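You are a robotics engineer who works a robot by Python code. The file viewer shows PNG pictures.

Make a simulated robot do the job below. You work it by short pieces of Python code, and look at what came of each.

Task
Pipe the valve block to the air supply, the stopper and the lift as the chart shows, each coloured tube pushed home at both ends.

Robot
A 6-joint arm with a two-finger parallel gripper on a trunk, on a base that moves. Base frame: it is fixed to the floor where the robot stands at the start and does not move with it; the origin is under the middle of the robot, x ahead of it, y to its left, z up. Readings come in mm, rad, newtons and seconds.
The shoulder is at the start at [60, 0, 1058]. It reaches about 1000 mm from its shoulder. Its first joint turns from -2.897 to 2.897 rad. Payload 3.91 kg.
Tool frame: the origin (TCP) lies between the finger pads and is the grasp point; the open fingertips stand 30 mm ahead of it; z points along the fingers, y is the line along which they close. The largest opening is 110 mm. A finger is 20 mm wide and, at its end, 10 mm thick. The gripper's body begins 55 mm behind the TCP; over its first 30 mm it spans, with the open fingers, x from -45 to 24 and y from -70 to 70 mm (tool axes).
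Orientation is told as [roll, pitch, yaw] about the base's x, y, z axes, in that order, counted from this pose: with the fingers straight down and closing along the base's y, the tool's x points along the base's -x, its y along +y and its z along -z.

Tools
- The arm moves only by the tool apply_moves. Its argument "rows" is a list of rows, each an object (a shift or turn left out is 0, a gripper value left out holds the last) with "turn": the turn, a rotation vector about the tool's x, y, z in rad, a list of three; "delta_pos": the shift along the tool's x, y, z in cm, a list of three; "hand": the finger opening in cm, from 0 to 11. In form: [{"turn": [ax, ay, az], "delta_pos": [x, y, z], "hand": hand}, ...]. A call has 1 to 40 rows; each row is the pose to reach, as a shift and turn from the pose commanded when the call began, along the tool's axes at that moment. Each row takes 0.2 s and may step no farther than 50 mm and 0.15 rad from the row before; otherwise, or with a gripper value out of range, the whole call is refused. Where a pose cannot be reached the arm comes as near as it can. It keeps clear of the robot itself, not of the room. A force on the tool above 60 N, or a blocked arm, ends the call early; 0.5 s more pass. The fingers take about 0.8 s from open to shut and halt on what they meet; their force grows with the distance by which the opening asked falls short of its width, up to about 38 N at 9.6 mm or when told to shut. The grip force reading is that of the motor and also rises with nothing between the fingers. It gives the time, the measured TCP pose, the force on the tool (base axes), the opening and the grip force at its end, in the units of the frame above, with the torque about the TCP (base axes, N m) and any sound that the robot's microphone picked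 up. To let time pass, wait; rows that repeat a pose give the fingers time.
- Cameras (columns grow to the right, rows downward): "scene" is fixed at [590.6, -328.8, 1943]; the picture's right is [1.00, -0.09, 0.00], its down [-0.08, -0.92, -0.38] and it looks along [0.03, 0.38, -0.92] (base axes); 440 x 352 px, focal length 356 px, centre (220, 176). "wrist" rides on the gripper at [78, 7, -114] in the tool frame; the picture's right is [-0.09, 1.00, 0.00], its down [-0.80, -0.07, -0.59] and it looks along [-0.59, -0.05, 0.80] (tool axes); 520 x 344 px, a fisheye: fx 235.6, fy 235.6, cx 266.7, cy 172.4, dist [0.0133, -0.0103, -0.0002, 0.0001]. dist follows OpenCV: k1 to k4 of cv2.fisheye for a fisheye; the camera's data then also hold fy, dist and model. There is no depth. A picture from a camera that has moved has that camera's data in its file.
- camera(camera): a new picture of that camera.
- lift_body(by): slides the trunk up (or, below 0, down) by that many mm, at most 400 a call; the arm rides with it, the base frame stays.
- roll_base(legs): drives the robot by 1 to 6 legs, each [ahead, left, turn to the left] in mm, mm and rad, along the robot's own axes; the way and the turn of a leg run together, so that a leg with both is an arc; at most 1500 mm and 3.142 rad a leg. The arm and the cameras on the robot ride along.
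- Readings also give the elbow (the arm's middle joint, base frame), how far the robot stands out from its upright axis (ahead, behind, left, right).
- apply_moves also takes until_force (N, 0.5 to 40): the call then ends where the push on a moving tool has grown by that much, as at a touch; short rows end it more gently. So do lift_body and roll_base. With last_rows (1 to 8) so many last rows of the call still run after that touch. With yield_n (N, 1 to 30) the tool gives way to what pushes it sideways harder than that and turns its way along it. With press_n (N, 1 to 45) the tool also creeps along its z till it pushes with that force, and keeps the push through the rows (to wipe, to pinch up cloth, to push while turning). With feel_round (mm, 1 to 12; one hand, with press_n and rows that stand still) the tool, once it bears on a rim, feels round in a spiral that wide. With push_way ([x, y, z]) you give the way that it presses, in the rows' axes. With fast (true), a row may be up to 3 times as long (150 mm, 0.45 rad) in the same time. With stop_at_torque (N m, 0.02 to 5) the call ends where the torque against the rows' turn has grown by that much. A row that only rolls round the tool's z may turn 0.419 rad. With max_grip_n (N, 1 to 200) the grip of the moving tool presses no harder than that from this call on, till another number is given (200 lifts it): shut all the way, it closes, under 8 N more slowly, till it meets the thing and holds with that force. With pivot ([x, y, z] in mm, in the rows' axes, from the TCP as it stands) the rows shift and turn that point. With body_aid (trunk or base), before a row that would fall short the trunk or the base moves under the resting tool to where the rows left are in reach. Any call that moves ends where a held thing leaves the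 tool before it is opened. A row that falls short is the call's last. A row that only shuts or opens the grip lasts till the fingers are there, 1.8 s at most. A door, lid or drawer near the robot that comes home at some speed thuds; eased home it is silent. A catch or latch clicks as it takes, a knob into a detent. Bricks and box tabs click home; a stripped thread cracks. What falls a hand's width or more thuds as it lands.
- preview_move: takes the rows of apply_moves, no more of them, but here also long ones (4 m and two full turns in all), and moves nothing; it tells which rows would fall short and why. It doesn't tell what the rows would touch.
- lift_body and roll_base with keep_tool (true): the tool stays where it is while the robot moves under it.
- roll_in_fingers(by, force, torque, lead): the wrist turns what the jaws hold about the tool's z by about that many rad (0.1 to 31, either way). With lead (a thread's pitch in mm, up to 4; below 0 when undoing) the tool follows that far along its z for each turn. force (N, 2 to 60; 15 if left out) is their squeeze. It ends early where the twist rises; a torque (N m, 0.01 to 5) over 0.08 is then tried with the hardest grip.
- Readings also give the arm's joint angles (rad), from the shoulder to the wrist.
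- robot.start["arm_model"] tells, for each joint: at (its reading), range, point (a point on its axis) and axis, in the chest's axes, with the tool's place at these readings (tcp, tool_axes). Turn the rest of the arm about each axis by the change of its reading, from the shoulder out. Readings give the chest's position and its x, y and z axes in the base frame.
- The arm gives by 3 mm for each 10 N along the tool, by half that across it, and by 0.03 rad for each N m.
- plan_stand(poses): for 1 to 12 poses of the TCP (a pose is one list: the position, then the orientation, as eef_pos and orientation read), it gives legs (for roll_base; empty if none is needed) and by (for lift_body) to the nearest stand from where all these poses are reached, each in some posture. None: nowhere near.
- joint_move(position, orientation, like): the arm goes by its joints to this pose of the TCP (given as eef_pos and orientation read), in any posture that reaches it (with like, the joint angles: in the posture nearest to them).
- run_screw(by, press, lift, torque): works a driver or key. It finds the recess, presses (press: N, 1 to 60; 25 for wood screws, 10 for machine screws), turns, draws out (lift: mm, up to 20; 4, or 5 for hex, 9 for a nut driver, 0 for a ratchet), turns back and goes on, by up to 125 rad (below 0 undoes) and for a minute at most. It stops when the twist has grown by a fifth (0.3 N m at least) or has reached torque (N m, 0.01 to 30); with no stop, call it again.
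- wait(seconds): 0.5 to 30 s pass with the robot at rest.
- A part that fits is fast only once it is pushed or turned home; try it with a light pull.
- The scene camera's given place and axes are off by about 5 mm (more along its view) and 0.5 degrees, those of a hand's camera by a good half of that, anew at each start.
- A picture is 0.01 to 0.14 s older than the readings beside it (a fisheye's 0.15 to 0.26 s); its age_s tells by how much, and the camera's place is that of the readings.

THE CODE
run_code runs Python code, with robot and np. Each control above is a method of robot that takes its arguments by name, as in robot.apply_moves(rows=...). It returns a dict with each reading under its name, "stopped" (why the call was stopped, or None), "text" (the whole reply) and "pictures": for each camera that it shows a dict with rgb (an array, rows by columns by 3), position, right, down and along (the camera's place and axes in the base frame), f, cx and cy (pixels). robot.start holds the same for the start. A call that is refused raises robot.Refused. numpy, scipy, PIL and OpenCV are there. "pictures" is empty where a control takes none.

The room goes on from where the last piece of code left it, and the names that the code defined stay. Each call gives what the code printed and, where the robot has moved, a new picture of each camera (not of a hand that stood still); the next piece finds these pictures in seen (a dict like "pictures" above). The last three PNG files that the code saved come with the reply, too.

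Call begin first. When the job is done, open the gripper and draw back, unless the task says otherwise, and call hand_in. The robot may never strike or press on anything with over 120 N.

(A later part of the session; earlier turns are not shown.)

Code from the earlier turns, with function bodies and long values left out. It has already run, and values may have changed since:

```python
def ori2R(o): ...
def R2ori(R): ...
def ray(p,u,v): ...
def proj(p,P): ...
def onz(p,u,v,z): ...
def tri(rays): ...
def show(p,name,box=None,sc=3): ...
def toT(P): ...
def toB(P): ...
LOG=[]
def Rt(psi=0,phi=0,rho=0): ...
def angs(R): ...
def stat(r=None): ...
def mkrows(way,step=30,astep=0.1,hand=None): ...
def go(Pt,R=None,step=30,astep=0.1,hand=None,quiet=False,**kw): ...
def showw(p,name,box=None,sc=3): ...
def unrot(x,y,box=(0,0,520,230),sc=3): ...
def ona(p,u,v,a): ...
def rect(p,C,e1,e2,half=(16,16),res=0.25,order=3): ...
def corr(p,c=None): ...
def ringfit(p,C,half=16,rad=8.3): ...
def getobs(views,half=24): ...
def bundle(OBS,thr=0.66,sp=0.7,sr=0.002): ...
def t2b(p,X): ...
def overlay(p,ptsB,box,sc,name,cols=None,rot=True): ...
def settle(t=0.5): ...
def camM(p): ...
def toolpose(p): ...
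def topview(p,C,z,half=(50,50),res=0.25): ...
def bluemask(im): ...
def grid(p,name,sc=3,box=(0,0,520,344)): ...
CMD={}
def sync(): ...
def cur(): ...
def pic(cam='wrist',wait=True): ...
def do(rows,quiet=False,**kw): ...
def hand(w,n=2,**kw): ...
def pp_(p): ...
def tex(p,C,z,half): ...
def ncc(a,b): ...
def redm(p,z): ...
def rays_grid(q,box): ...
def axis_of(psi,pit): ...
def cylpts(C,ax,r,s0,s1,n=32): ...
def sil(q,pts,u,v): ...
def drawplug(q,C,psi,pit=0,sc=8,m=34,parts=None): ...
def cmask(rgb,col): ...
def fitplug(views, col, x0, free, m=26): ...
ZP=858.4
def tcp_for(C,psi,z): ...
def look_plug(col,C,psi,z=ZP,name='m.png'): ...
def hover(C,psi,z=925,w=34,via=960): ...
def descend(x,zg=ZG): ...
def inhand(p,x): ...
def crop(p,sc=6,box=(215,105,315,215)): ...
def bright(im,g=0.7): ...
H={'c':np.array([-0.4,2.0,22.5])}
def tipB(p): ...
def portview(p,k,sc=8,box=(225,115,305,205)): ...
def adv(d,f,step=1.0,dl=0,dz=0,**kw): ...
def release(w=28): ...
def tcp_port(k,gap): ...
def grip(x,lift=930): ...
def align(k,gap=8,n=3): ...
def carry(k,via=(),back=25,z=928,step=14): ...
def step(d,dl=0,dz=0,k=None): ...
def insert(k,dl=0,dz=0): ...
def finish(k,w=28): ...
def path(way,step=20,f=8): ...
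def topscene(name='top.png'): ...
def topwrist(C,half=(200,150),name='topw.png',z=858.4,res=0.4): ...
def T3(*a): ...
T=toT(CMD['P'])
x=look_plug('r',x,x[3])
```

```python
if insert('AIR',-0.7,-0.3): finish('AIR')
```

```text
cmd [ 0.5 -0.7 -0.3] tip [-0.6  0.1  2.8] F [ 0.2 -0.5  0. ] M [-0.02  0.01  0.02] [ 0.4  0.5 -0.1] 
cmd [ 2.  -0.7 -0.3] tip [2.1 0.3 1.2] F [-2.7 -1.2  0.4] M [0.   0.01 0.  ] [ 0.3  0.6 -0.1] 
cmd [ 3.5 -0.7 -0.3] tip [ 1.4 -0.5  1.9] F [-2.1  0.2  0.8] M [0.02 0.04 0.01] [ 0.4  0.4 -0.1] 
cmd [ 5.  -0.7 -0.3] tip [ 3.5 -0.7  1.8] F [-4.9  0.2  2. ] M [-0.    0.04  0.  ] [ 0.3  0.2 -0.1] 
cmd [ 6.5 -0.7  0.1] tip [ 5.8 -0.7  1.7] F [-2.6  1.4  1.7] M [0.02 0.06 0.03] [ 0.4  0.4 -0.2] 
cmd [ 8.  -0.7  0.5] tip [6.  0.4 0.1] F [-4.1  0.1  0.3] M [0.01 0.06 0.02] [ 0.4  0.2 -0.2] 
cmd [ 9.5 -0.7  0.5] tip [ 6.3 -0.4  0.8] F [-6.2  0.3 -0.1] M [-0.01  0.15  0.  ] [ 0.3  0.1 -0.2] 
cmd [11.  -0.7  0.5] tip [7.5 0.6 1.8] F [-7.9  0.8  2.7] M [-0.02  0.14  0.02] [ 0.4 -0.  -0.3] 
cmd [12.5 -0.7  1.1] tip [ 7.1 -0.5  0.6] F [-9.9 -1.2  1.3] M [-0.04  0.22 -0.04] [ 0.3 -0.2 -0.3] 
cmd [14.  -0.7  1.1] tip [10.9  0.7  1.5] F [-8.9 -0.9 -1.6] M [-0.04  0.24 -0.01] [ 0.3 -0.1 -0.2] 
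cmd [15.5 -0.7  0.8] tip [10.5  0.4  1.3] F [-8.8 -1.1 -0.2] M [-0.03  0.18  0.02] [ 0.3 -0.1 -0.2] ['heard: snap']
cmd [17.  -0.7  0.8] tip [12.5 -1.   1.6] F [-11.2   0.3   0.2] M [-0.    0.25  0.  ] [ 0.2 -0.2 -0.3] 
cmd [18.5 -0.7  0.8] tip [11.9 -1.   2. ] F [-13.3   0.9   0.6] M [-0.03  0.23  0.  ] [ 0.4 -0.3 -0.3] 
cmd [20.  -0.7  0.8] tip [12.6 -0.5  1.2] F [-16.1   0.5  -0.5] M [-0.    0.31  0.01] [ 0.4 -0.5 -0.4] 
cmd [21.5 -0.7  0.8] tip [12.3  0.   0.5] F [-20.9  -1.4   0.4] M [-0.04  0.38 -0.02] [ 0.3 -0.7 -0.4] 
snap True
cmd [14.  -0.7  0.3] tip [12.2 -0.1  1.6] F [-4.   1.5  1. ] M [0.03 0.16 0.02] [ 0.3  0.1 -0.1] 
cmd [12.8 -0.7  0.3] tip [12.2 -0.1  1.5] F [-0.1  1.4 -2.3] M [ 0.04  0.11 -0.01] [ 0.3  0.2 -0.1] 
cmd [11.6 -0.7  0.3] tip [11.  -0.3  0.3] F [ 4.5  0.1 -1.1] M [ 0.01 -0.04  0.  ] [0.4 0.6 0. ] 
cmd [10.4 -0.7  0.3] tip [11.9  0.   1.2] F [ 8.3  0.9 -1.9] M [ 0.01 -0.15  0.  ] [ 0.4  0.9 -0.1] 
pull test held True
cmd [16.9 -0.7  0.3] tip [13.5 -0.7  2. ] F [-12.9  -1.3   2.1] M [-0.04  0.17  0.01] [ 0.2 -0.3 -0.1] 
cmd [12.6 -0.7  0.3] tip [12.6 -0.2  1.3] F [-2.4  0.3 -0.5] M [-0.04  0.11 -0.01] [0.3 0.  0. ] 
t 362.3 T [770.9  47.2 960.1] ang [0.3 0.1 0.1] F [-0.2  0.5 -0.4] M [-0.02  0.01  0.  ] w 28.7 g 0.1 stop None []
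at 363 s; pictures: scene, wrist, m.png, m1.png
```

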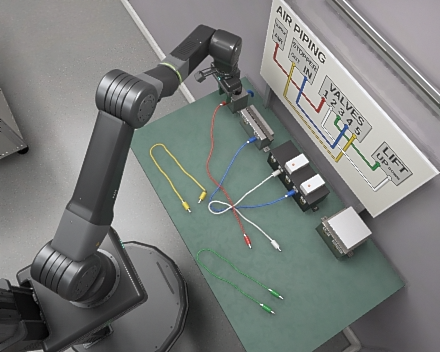

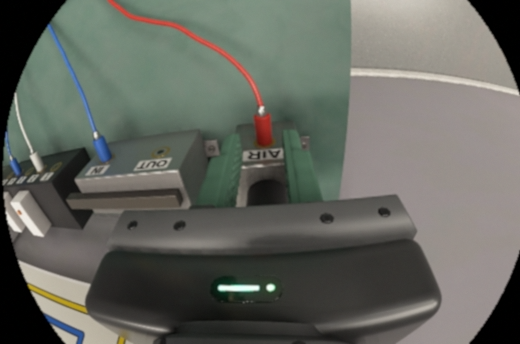

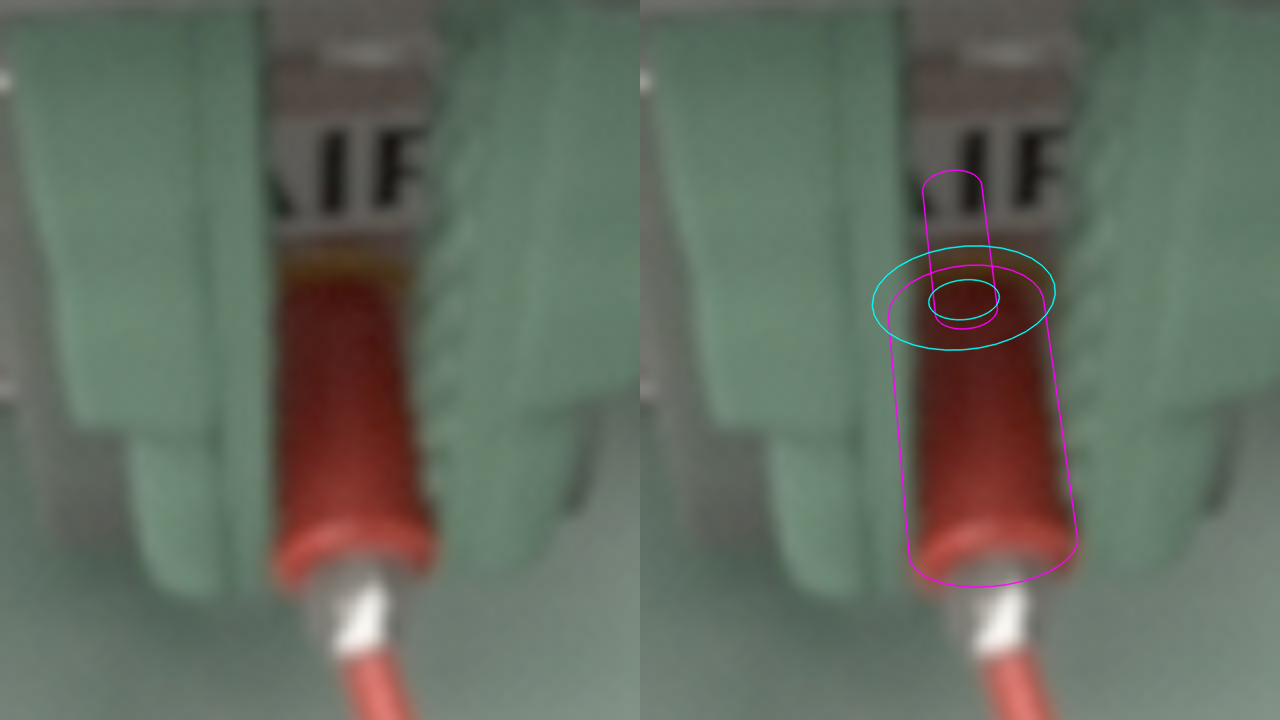

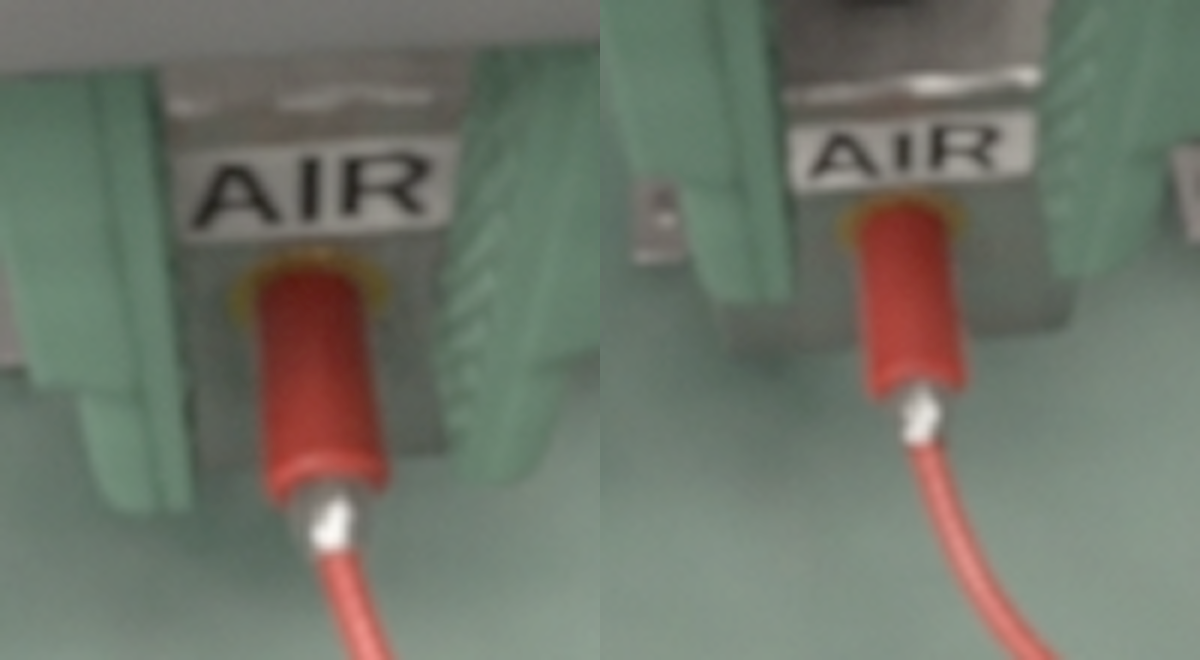

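```python
go([740,30,1000],None,step=30,quiet=True)
go([620,-390,990],Rt(-90,0),step=35,astep=0.13,hand=34)
topwrist([600,-320],(190,140),res=0.3)
```

```text
t 367.4 T [ 618.1 -389.8  989.1] ang [-90.1  -0.    0.2] F [ 0.7 -1.1  0. ] M [-0.03  0.01 -0.01] w 34.3 g 0.1 stop None []
at 368 s; pictures: scene, wrist, topw.png
```

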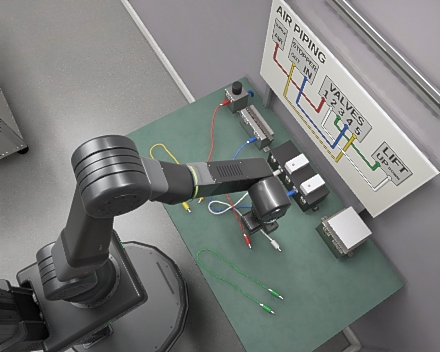

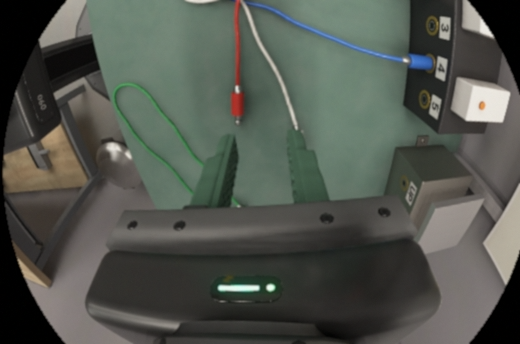

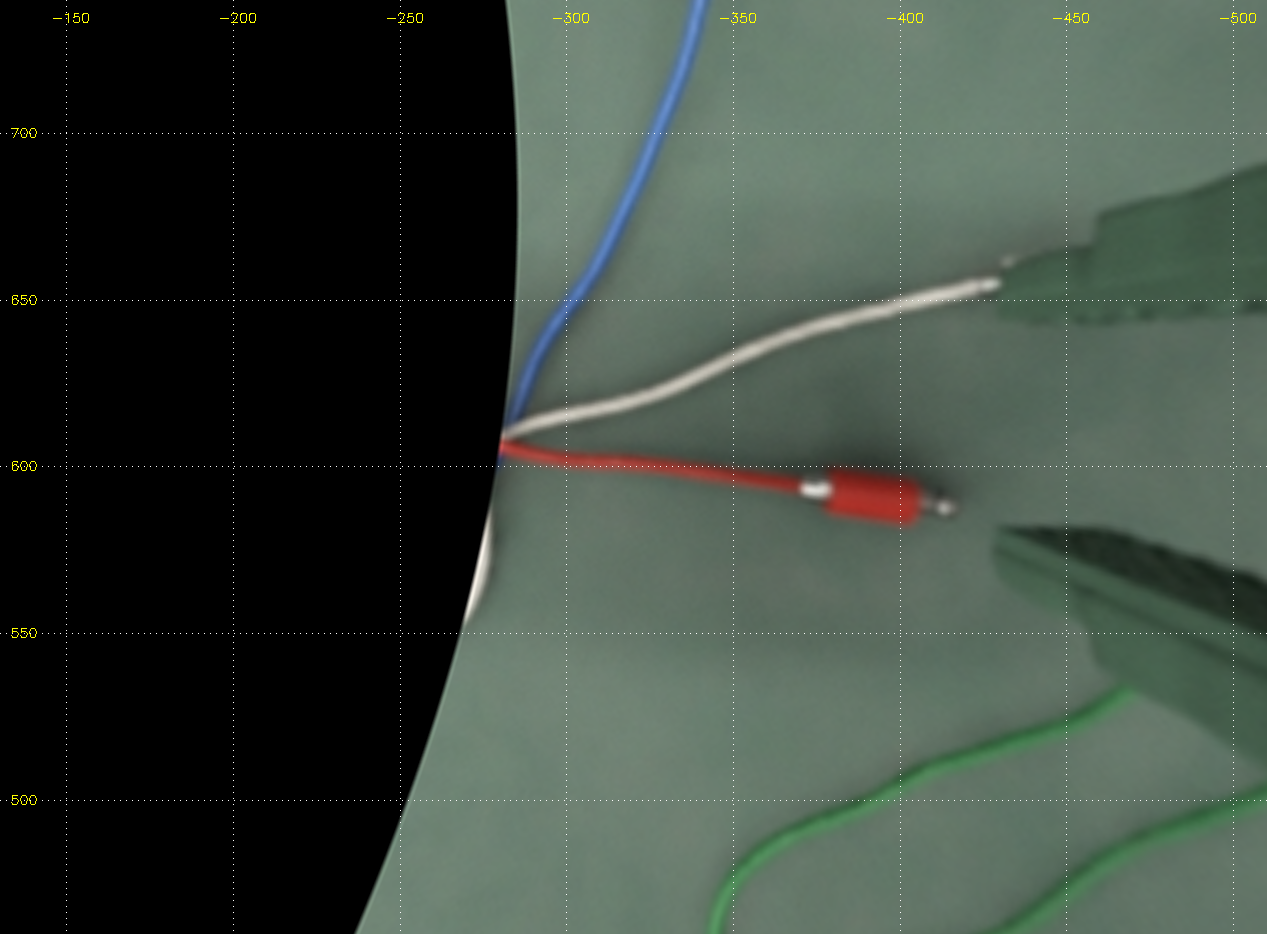

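```python
pA=LOG[-1]
hover([591,-391,ZP],-98,w=32)
x=look_plug('r',[591,-391],-98,name='m1.png')
print(fitplug([pA,LOG[-1]],'r',x,[0,1,2,3,4]))
ZG=881.2
descend(x,ZG); x=look_plug('r',x,x[3]); pp_(LOG[-1]); print(inhand(LOG[-1],x))
```

```text
t 369.3 T [ 587.3 -389.4  924.5] ang [-98.3   0.1   0.3] F [0.4 0.3 0.3] M [-0.05 -0.02 -0.01] w 32.4 g 0.0 stop None []
plug [ 591.374 -391.533  858.4    -98.205]
[ 591.518 -390.877  859.86   -97.83     8.182    7.      24.   ]
t 373.4 T [ 592.7 -392.5  881. ] ang [-97.9   0.2   0.2] F [ 0.9 -0.4  0.5] M [-0.01  0.    0.04] w 32.4 g 0.1 stop None []
plug [ 591.326 -392.325  858.4    -97.883]
cam-pose T [ 591.42 -392.15  881.  ] ang [-97.86   0.05   0.13] | cmd [ 591.42 -392.15  881.  ] [-97.86   0.05   0.13]
(array([-0.165, -0.117, 22.596]), array([-1.   , -0.   ,  0.001]))
at 374 s; pictures: scene, wrist, m1.png, m.png
```

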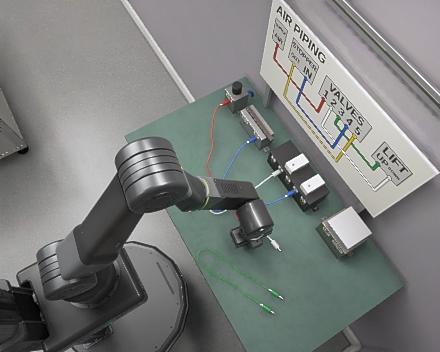

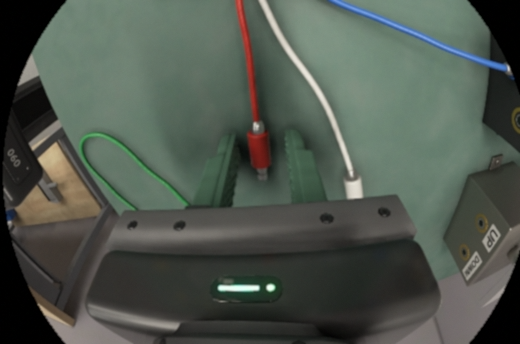

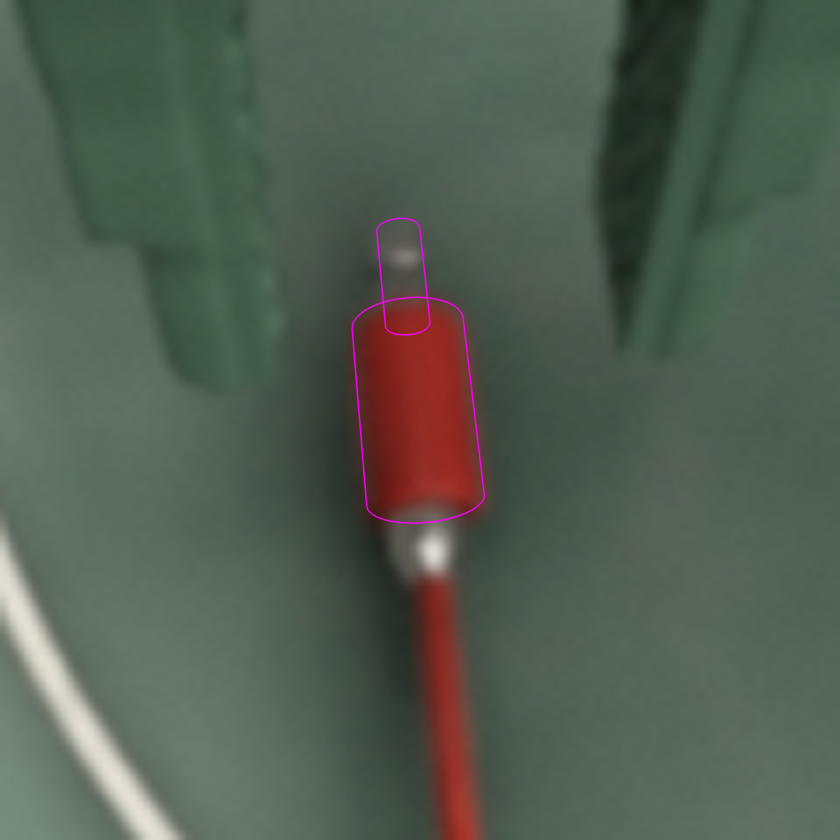

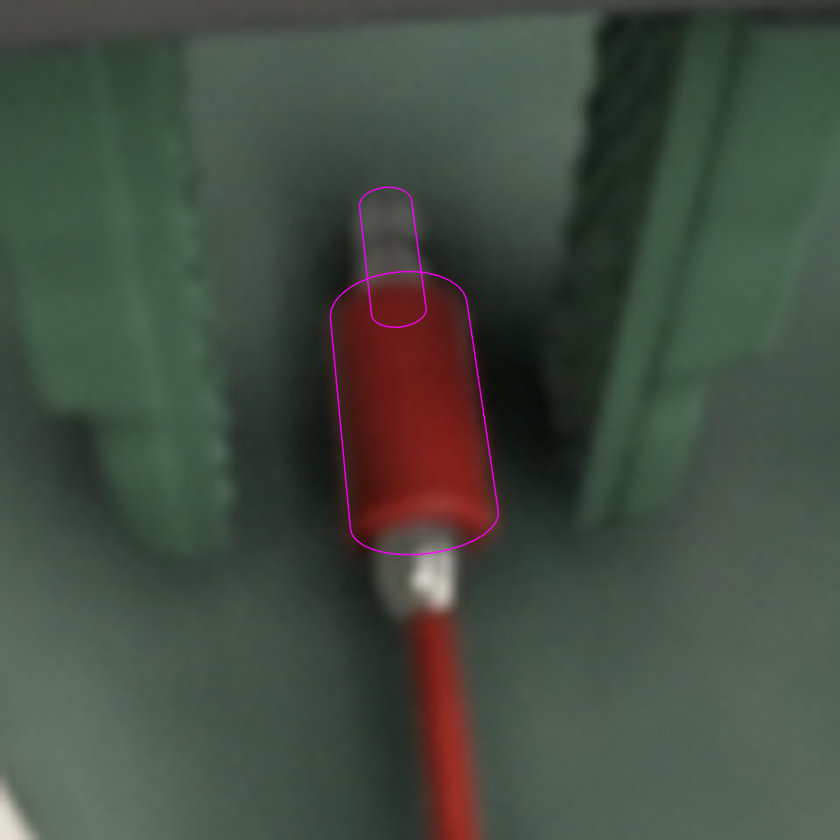

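```python
go(tcp_for(x[:3],x[3],ZG),Rt(x[3],0),quiet=True); x=look_plug('r',x,x[3])
grip(x,lift=970)
if carry('1',via=[([690,-320,990],Rt(-55,0)),([728,-222,975],Rt(-10,0))],step=20): align('1')
```

```text
plug [ 592.154 -391.192  858.4    -98.816]
t 376.3 T [ 590.9 -390.7  881.5] ang [-97.9   0.2   0.2] F [ 0.5 -0.   0.7] M [ 0.   -0.02 -0.01] w 12.3 g 37.9 stop None []
in hand [-0.208  2.    21.428]
t 379.2 T [ 588.  -390.   970.7] ang [-97.9   0.2   0.2] F [-0.1  0.8 -0.3] M [0.02 0.01 0.01] w 12.3 g 37.4 stop None []
t 393.3 T [ 757.2 -223.4  921.3] ang [0.1 0.1 0.2] F [ 0.7 -0.2  0.3] M [-0.01 -0.    0.  ] w 12.3 g 38.1 stop None []
err [-0.13 -0.43  2.38] ang [0.07 0.13 0.09]
err [-0.45 -0.07 -1.21] ang [-0.02  0.11  0.06]
err [-0.45 -0.08 -1.17] ang [-0.02  0.11  0.06]
at 396 s; pictures: scene, wrist, m1.png, m.png
```

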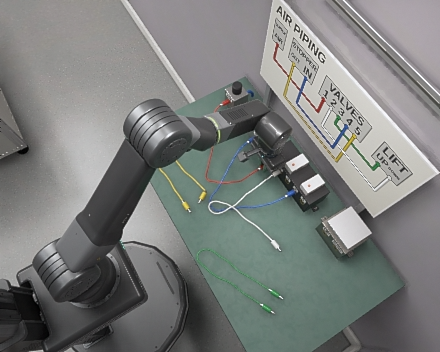

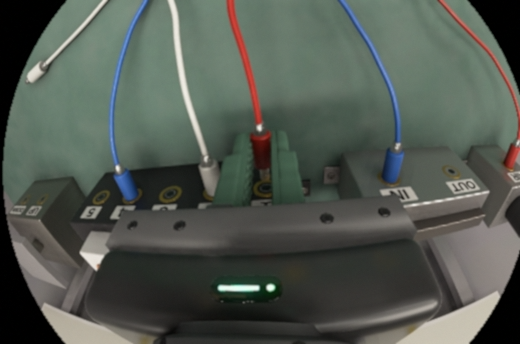

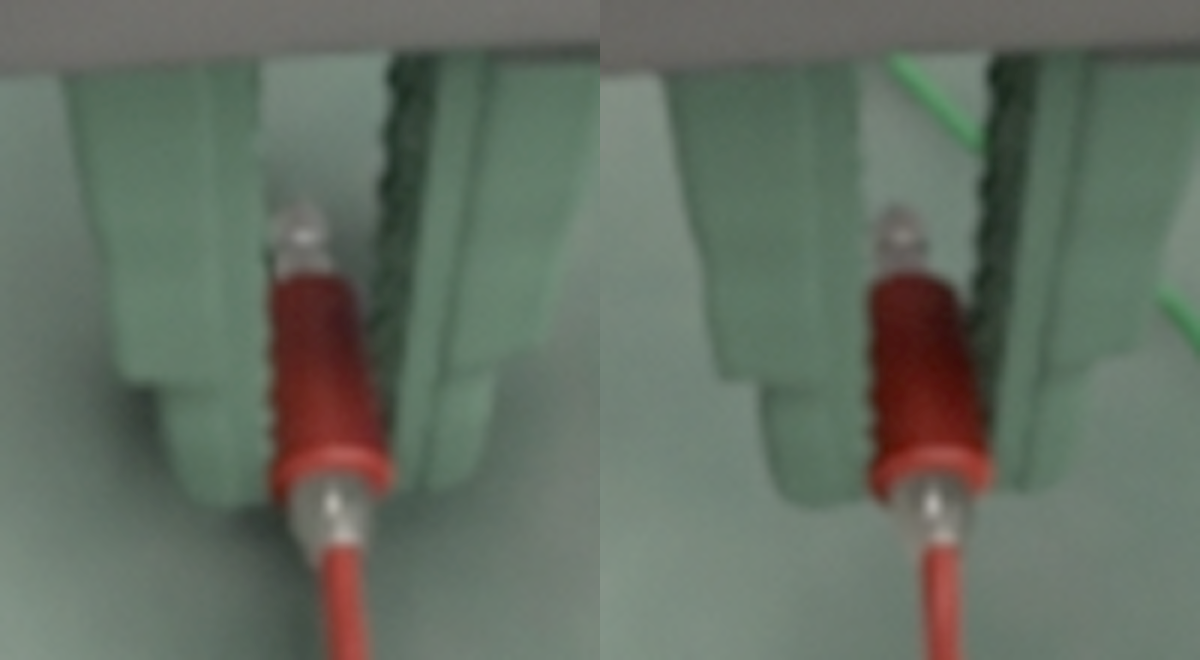

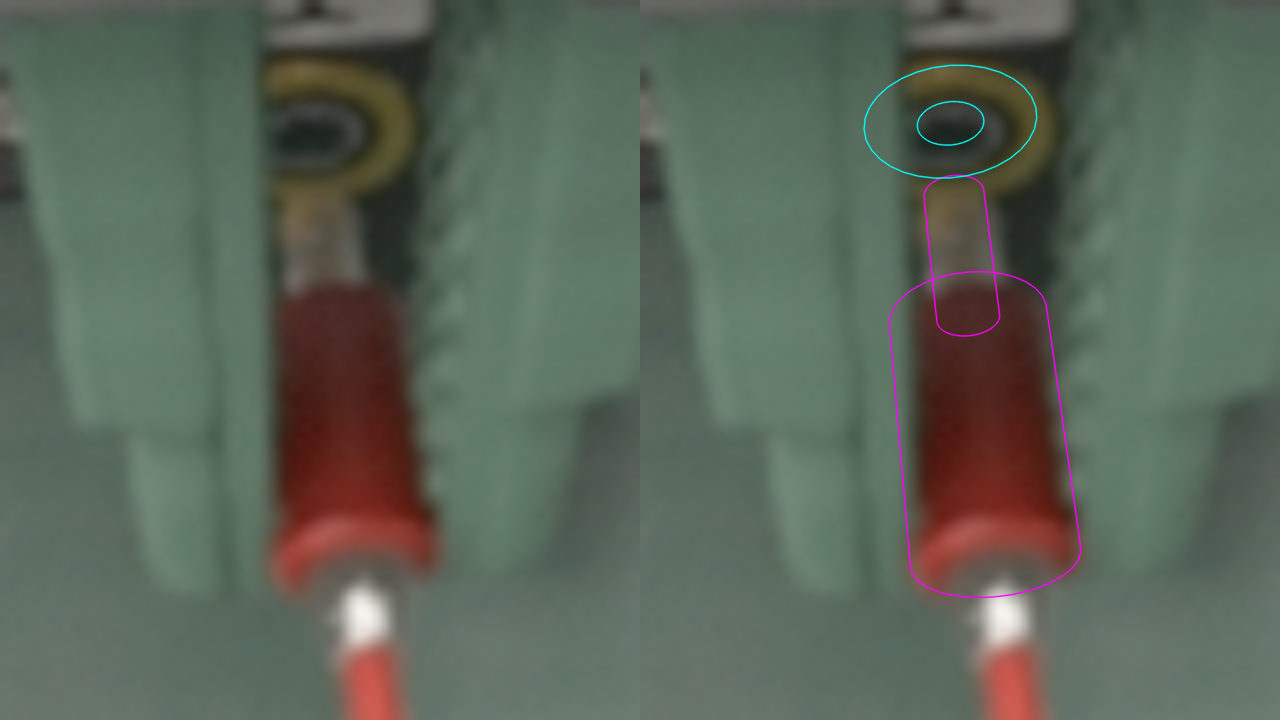

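```python
if insert('1',-0.2,0.2): finish('1',26)
```

```text
cmd [ 0.5 -0.2  0.2] tip [ 0.4 -0.3  2.9] F [-1.   0.9  1.6] M [ 0.05 -0.07  0.04] [0.1 0.2 0.1] 
cmd [ 2.  -0.2  0.6] tip [ 2.4 -0.3  3.9] F [-1.9  1.5  0.6] M [0.08 0.01 0.01] [ 0.1 -0.   0.1] 
cmd [ 3.5 -0.2  0.6] tip [1.6 0.1 3.2] F [-4.7  1.5  0.4] M [0.02 0.06 0.02] [-0.  -0.1  0.1] 
cmd [5.  0.  0.6] tip [3.9 0.4 4.2] F [-2.6  0.1  0.9] M [-0.01  0.02 -0.01] [-0.1  0.1  0.1] 
cmd [6.5 0.  0.6] tip [5.2 0.2 2.8] F [-5.7  0.6  0.6] M [0.02 0.11 0.01] [-0.  -0.1  0.1] 
cmd [8.  0.  0.6] tip [ 5.6 -0.8  2.8] F [-6.9  0.   2.9] M [0.03 0.12 0.01] [ 0.1 -0.1  0. ] 
cmd [9.5 0.  1.2] tip [7.  0.3 2.6] F [-8.9 -0.4  1. ] M [0.02 0.19 0.01] [ 0.  -0.4 -0.1] 
cmd [11.   0.   1.2] tip [7.3 0.1 3.9] F [-12.1   0.3   1.3] M [-0.03  0.21  0.05] [ 0.1 -0.5 -0. ] 
cmd [12.5  0.   1.2] tip [9.4 0.9 2.7] F [-10.4   0.1   1.1] M [0.02 0.19 0.03] [ 0.1 -0.5  0.1] 
cmd [14.   0.   1.2] tip [11.6 -0.2  3.1] F [-10.1   0.3   0.5] M [-0.02  0.17  0.02] [ 0.  -0.5  0. ] ['heard: snap']
cmd [15.5  0.   1.2] tip [12.9  1.2  2.4] F [-11.2  -1.1   1.8] M [-0.03  0.19  0.02] [ 0.  -0.5  0.1] 
cmd [17.   0.   1.6] tip [11.6 -0.5  2.6] F [-15.1   0.8   1.4] M [0.04 0.26 0.04] [ 0.1 -0.6  0.1] 
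cmd [18.5  0.   1.6] tip [12.3  0.1  3. ] F [-19.    0.5   2. ] M [-0.01  0.33  0.02] [-0.  -0.8  0.2] 
snap True
cmd [11.7  0.   1.1] tip [12.9 -0.9  2.7] F [-4.2  0.1  0.7] M [-0.02  0.05  0.  ] [-0.  -0.1  0. ] 
cmd [10.5  0.   1.1] tip [12.1 -0.3  3.1] F [ 6.  1. -5.] M [ 0.02 -0.08 -0.01] [0.1 0.3 0.1] 
pull test held True
cmd [16.1  0.   1.1] tip [13.  -0.4  3.1] F [-11.2   0.2   2. ] M [0.02 0.11 0.07] [ 0.1 -0.4  0. ] 
cmd [12.4  0.   1.1] tip [11.3  0.7  2.9] F [-1.9  1.5 -1.3] M [0.04 0.05 0.04] [ 0.1 -0.   0.2] 
t 418.2 T [ 773.1 -223.2  962.2] ang [ 0.1  0.2 -0.1] F [ 0.2  0.2 -0.7] M [ 0.01  0.02 -0.01] w 26.3 g 0.0 stop None []
at 419 s; pictures: scene, wrist, m.png, m1.png
```

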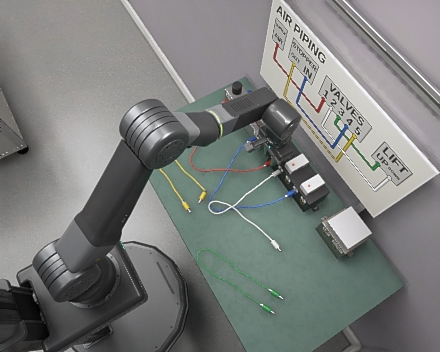

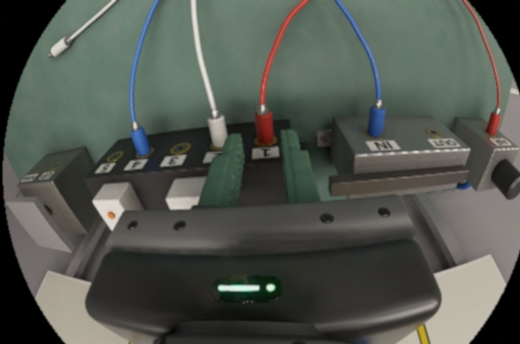

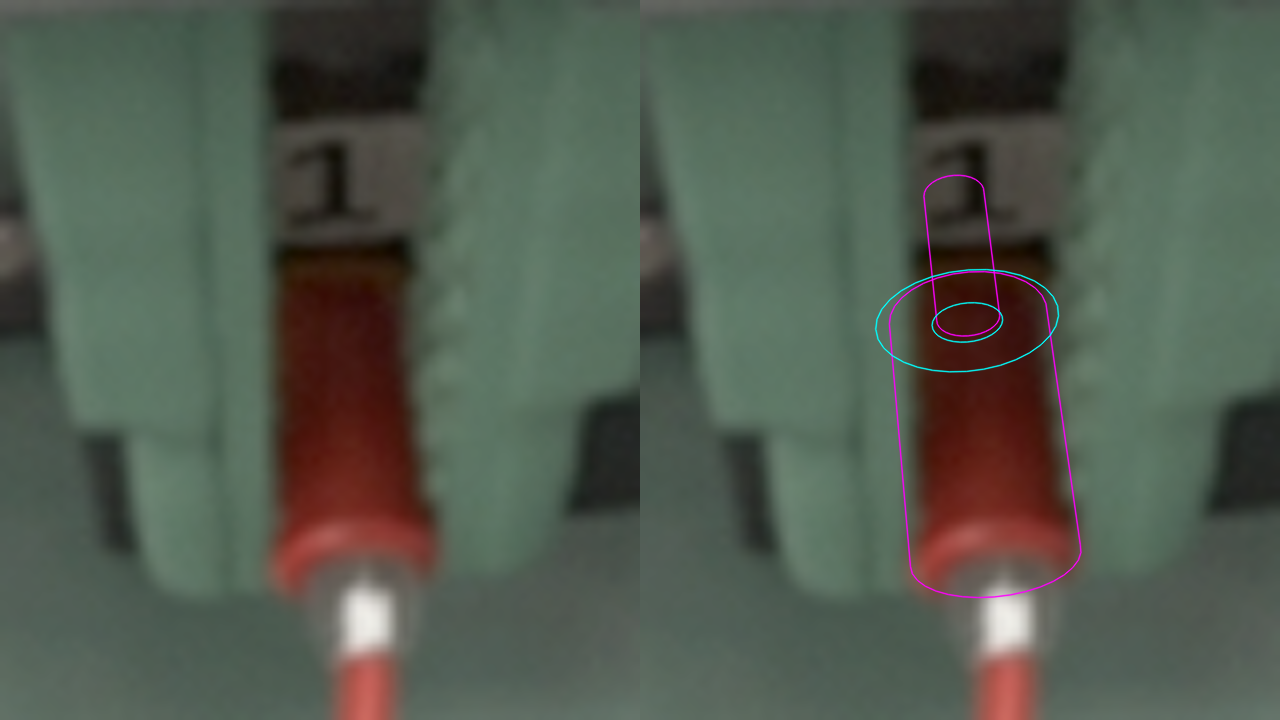

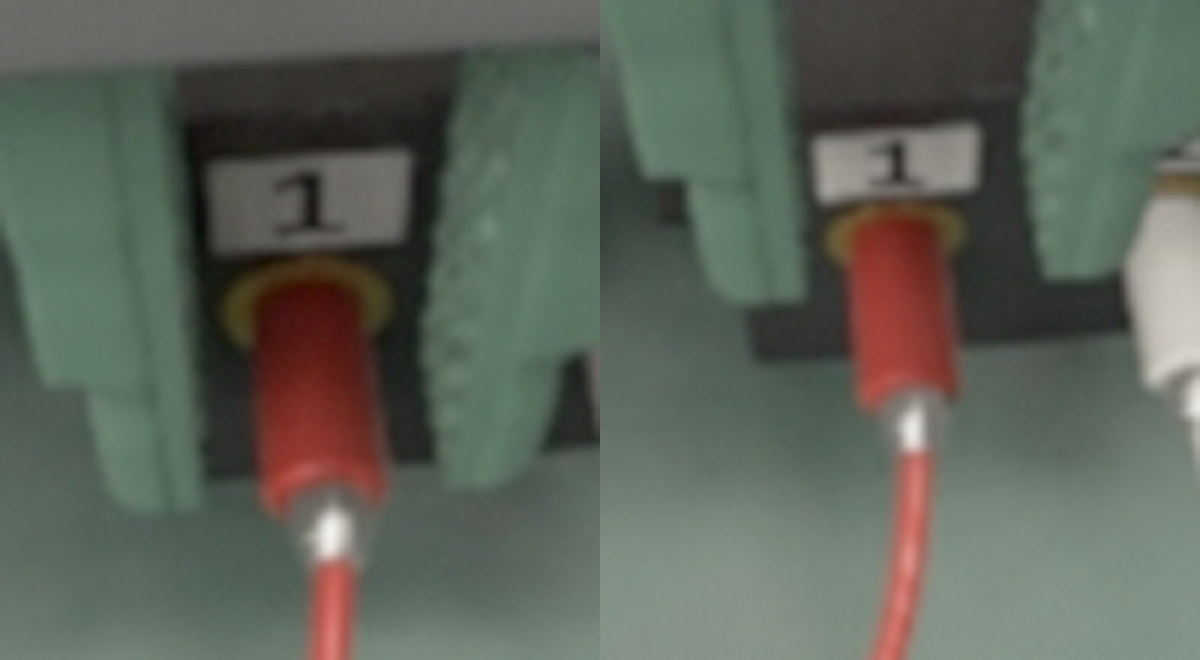

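```python
go([740,-230,1000],None,step=30,quiet=True)
go([620,-270,985],Rt(0,0),step=35,astep=0.13,hand=100)
topwrist([580,-270],(190,110),res=0.3,z=855)
```

```text
t 420.9 T [ 621.1 -271.1  985.4] ang [ 0.1  0.3 -0.1] F [ 0.4 -0.2 -0.3] M [-0.01  0.02  0.01] w 100.5 g 0.0 stop None []
at 421 s; pictures: scene, wrist, topw.png
```

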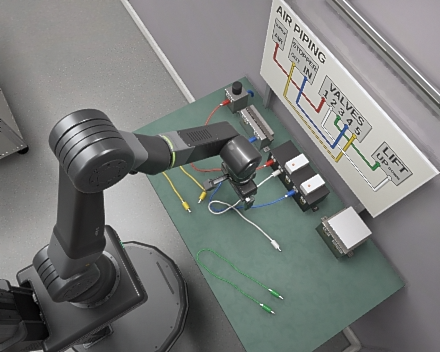

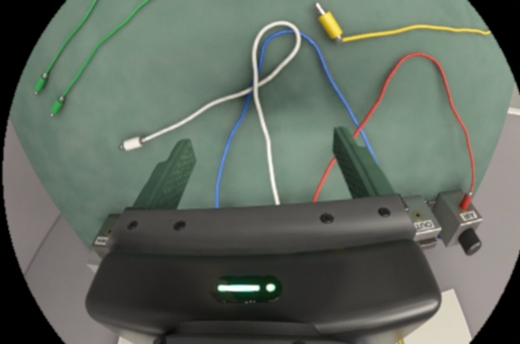

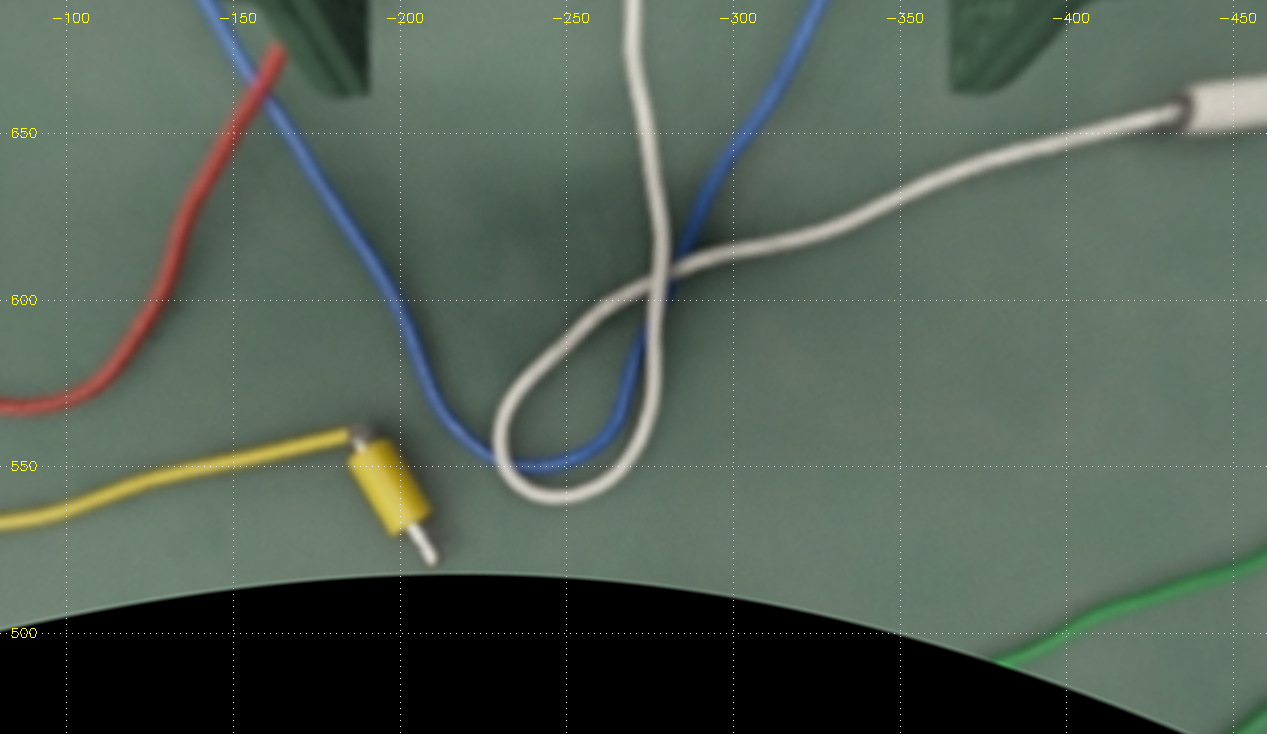

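```python
hover([659,-447,ZP],-82,w=32)
x=look_plug('w',[659,-447],-82,name='m1.png')
descend(x,ZG); x2=look_plug('w',x,x[3]); pp_(LOG[-1]); print(inhand(LOG[-1],x),inhand(LOG[-1],x2))
```

```text
t 425.0 T [ 659.7 -447.4  925.3] ang [-82.    0.1   0. ] F [-0.4  0.5  0.1] M [-0.   -0.01  0.02] w 32.6 g 0.1 stop None []
plug [ 656.077 -444.456  858.4    -83.494]
t 429.1 T [ 654.  -444.1  879.8] ang [-83.4   0.1   0.2] F [-0.3 -0.1 -0.3] M [ 0.02 -0.01 -0.01] w 32.6 g 0.1 stop None []
plug [ 656.238 -447.02   858.4    -86.266]
cam-pose T [ 653.83 -444.43  880.18] ang [-83.49   0.11   0.13] | cmd [ 653.83 -444.43  880.18] [-83.49   0.11   0.13]
(array([-0.241,  2.176, 21.781]), array([-1.   , -0.   ,  0.002])) (array([-2.806,  2.046, 21.786]), array([-0.999, -0.049,  0.002]))
at 430 s; pictures: scene, wrist, m1.png, m.png
```

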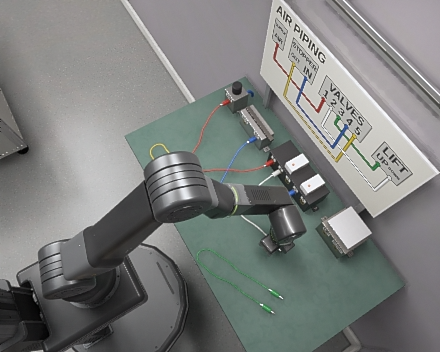

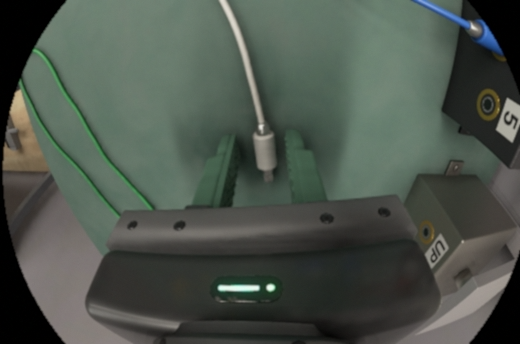

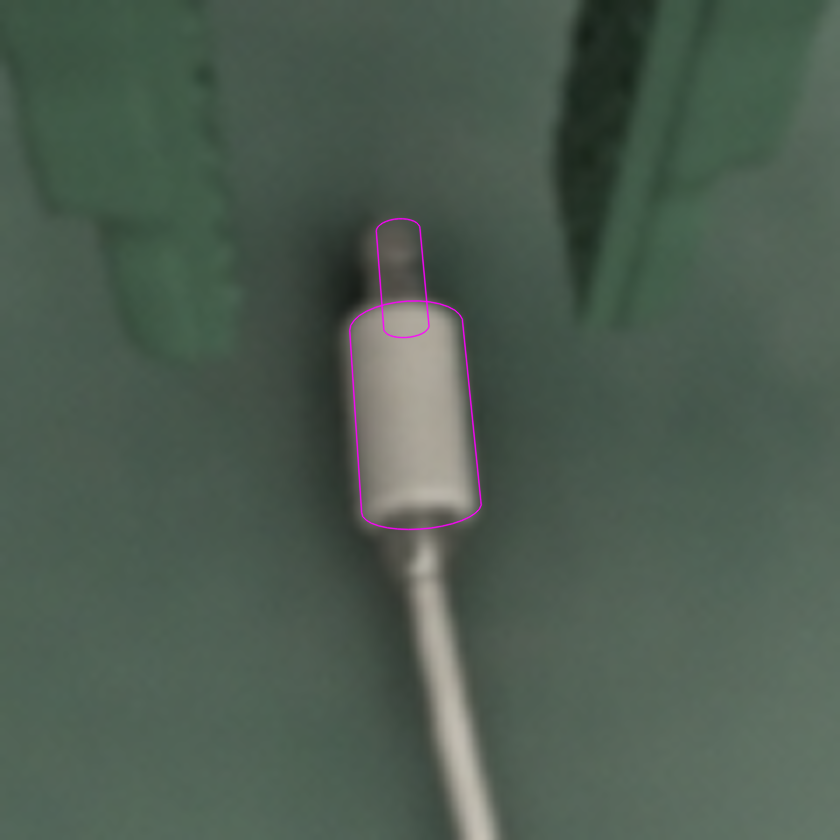

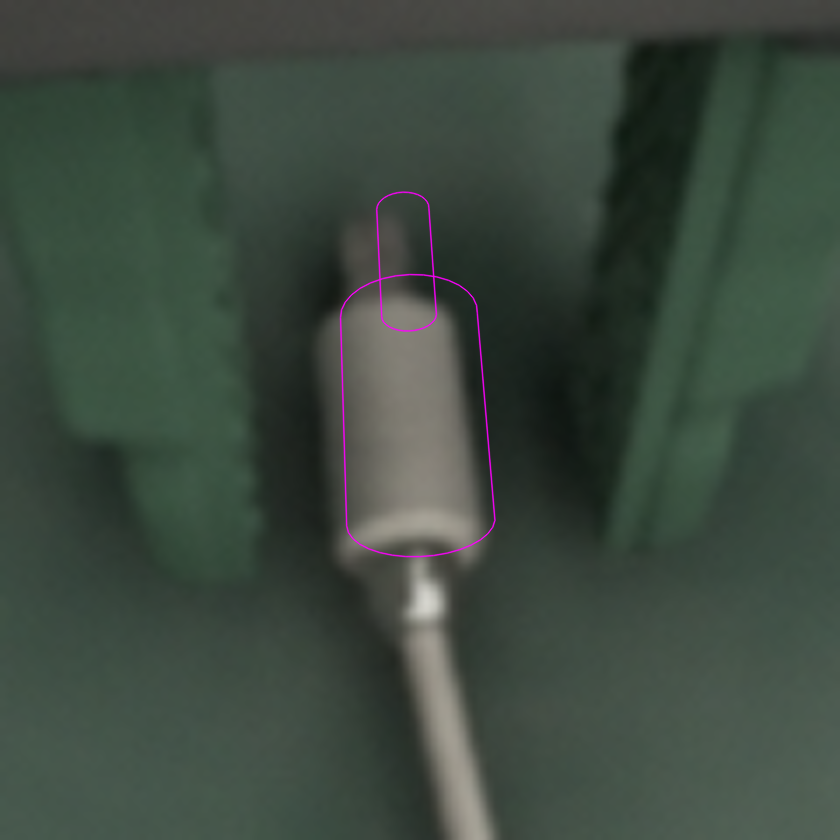

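```python
grip(x,lift=940); H['c'][0]=-1.4; H['c'][2]=22.4
path([([630,-540,990],Rt(-90,0)),([620,-620,1000],Rt(-95,0))],f=4)
sp=pic('scene'); show(sp,'s.png',(150,110,380,330),5)
```

```text
t 430.9 T [ 653.3 -444.   879.7] ang [-83.4   0.1   0.1] F [-0.  -1.  -0.1] M [-0.01 -0.02 -0.01] w 12.4 g 38.2 stop None []
in hand [-0.241  2.    21.901]
t 433.0 T [ 655.6 -445.3  939.6] ang [-83.4   0.1   0.1] F [ 0.4 -0.4  0. ] M [0.04 0.   0.  ] w 12.4 g 37.8 stop None []
t 442.1 T [ 619.8 -619.9  999.4] ang [-94.7  -0.1   0.4] F [-0.1  0.   0.2] M [-0.02  0.01 -0.01] w 12.4 g 38.8 stop None []
at 443 s; pictures: scene, wrist, m1.png, s.png
```

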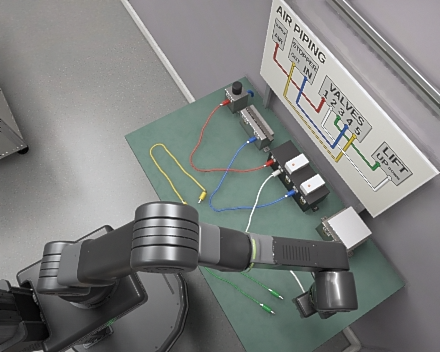

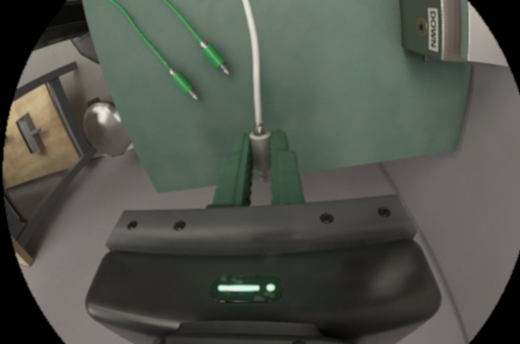

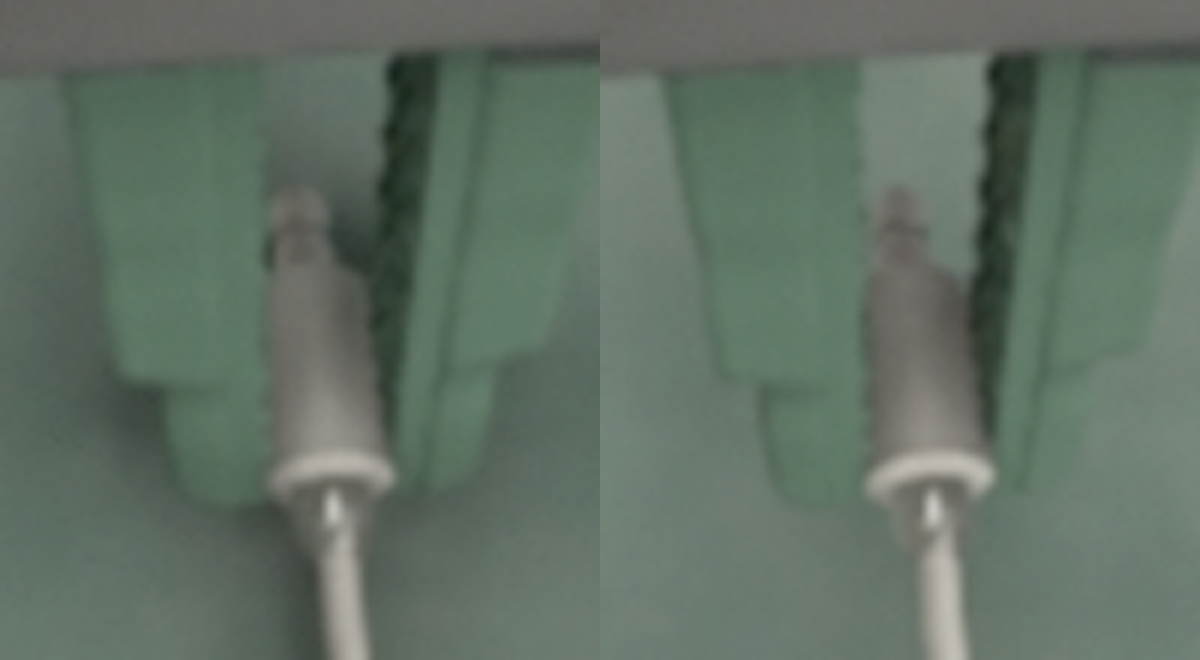

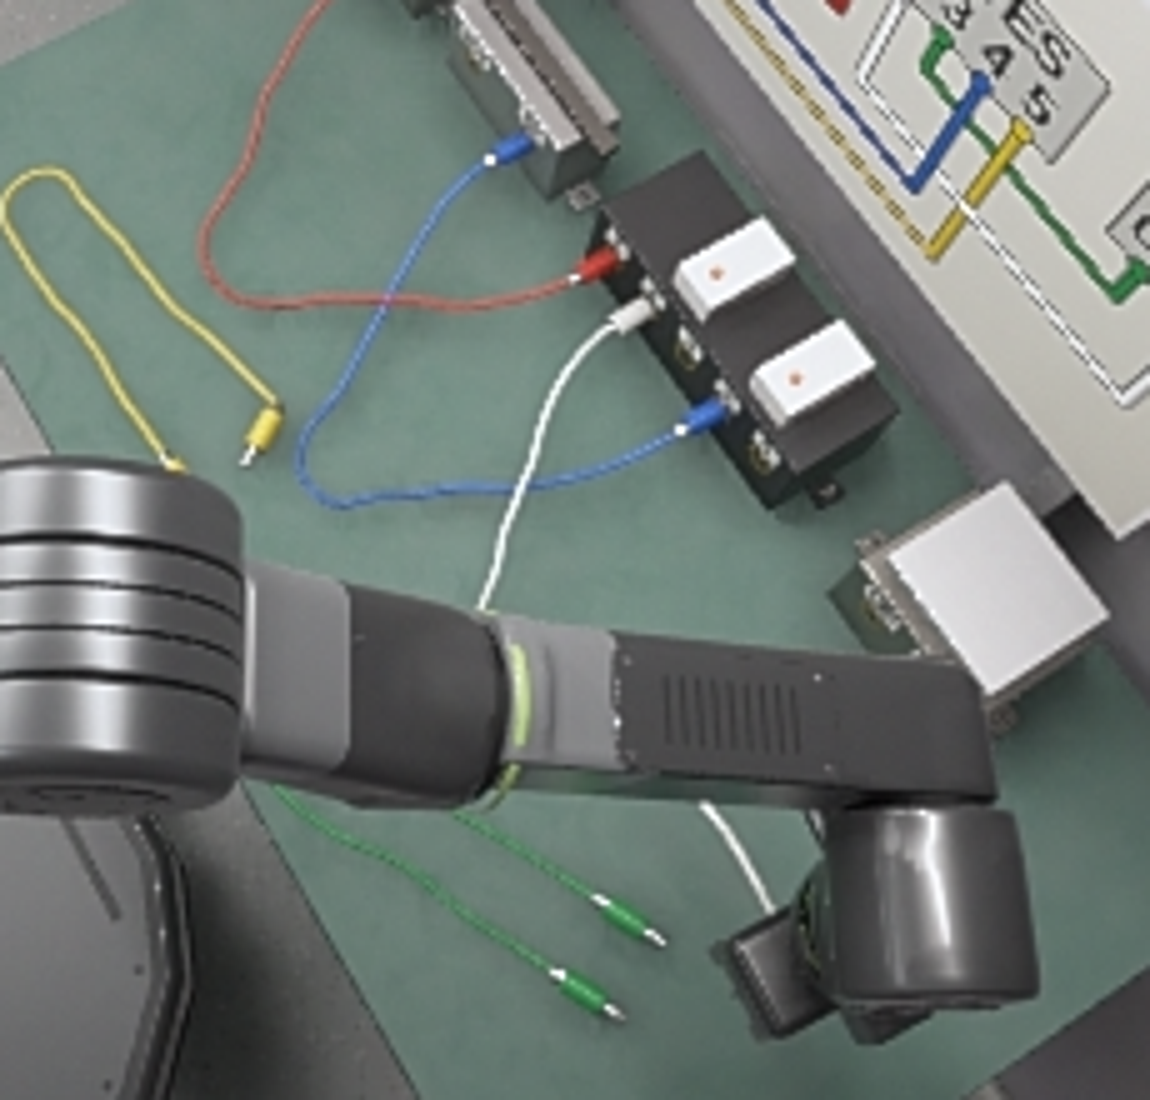

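```python
H['c'][0]=-2.2; H['c'][2]=22.3
if carry('DOWN',via=[([690,-580,985],Rt(-50,0)),([725,-548,960],Rt(-8,0))],step=20): align('DOWN',n=2)
```

```text
t 452.5 T [ 756.4 -547.5  919.5] ang [0.3 0.3 0.1] F [ 0.3  0.5 -0.1] M [ 0.01 -0.    0.01] w 12.4 g 37.8 stop None []
err [0.07 0.7  0.13] ang [0.28 0.26 0.06]
at 453 s; pictures: scene, wrist, m.png
```

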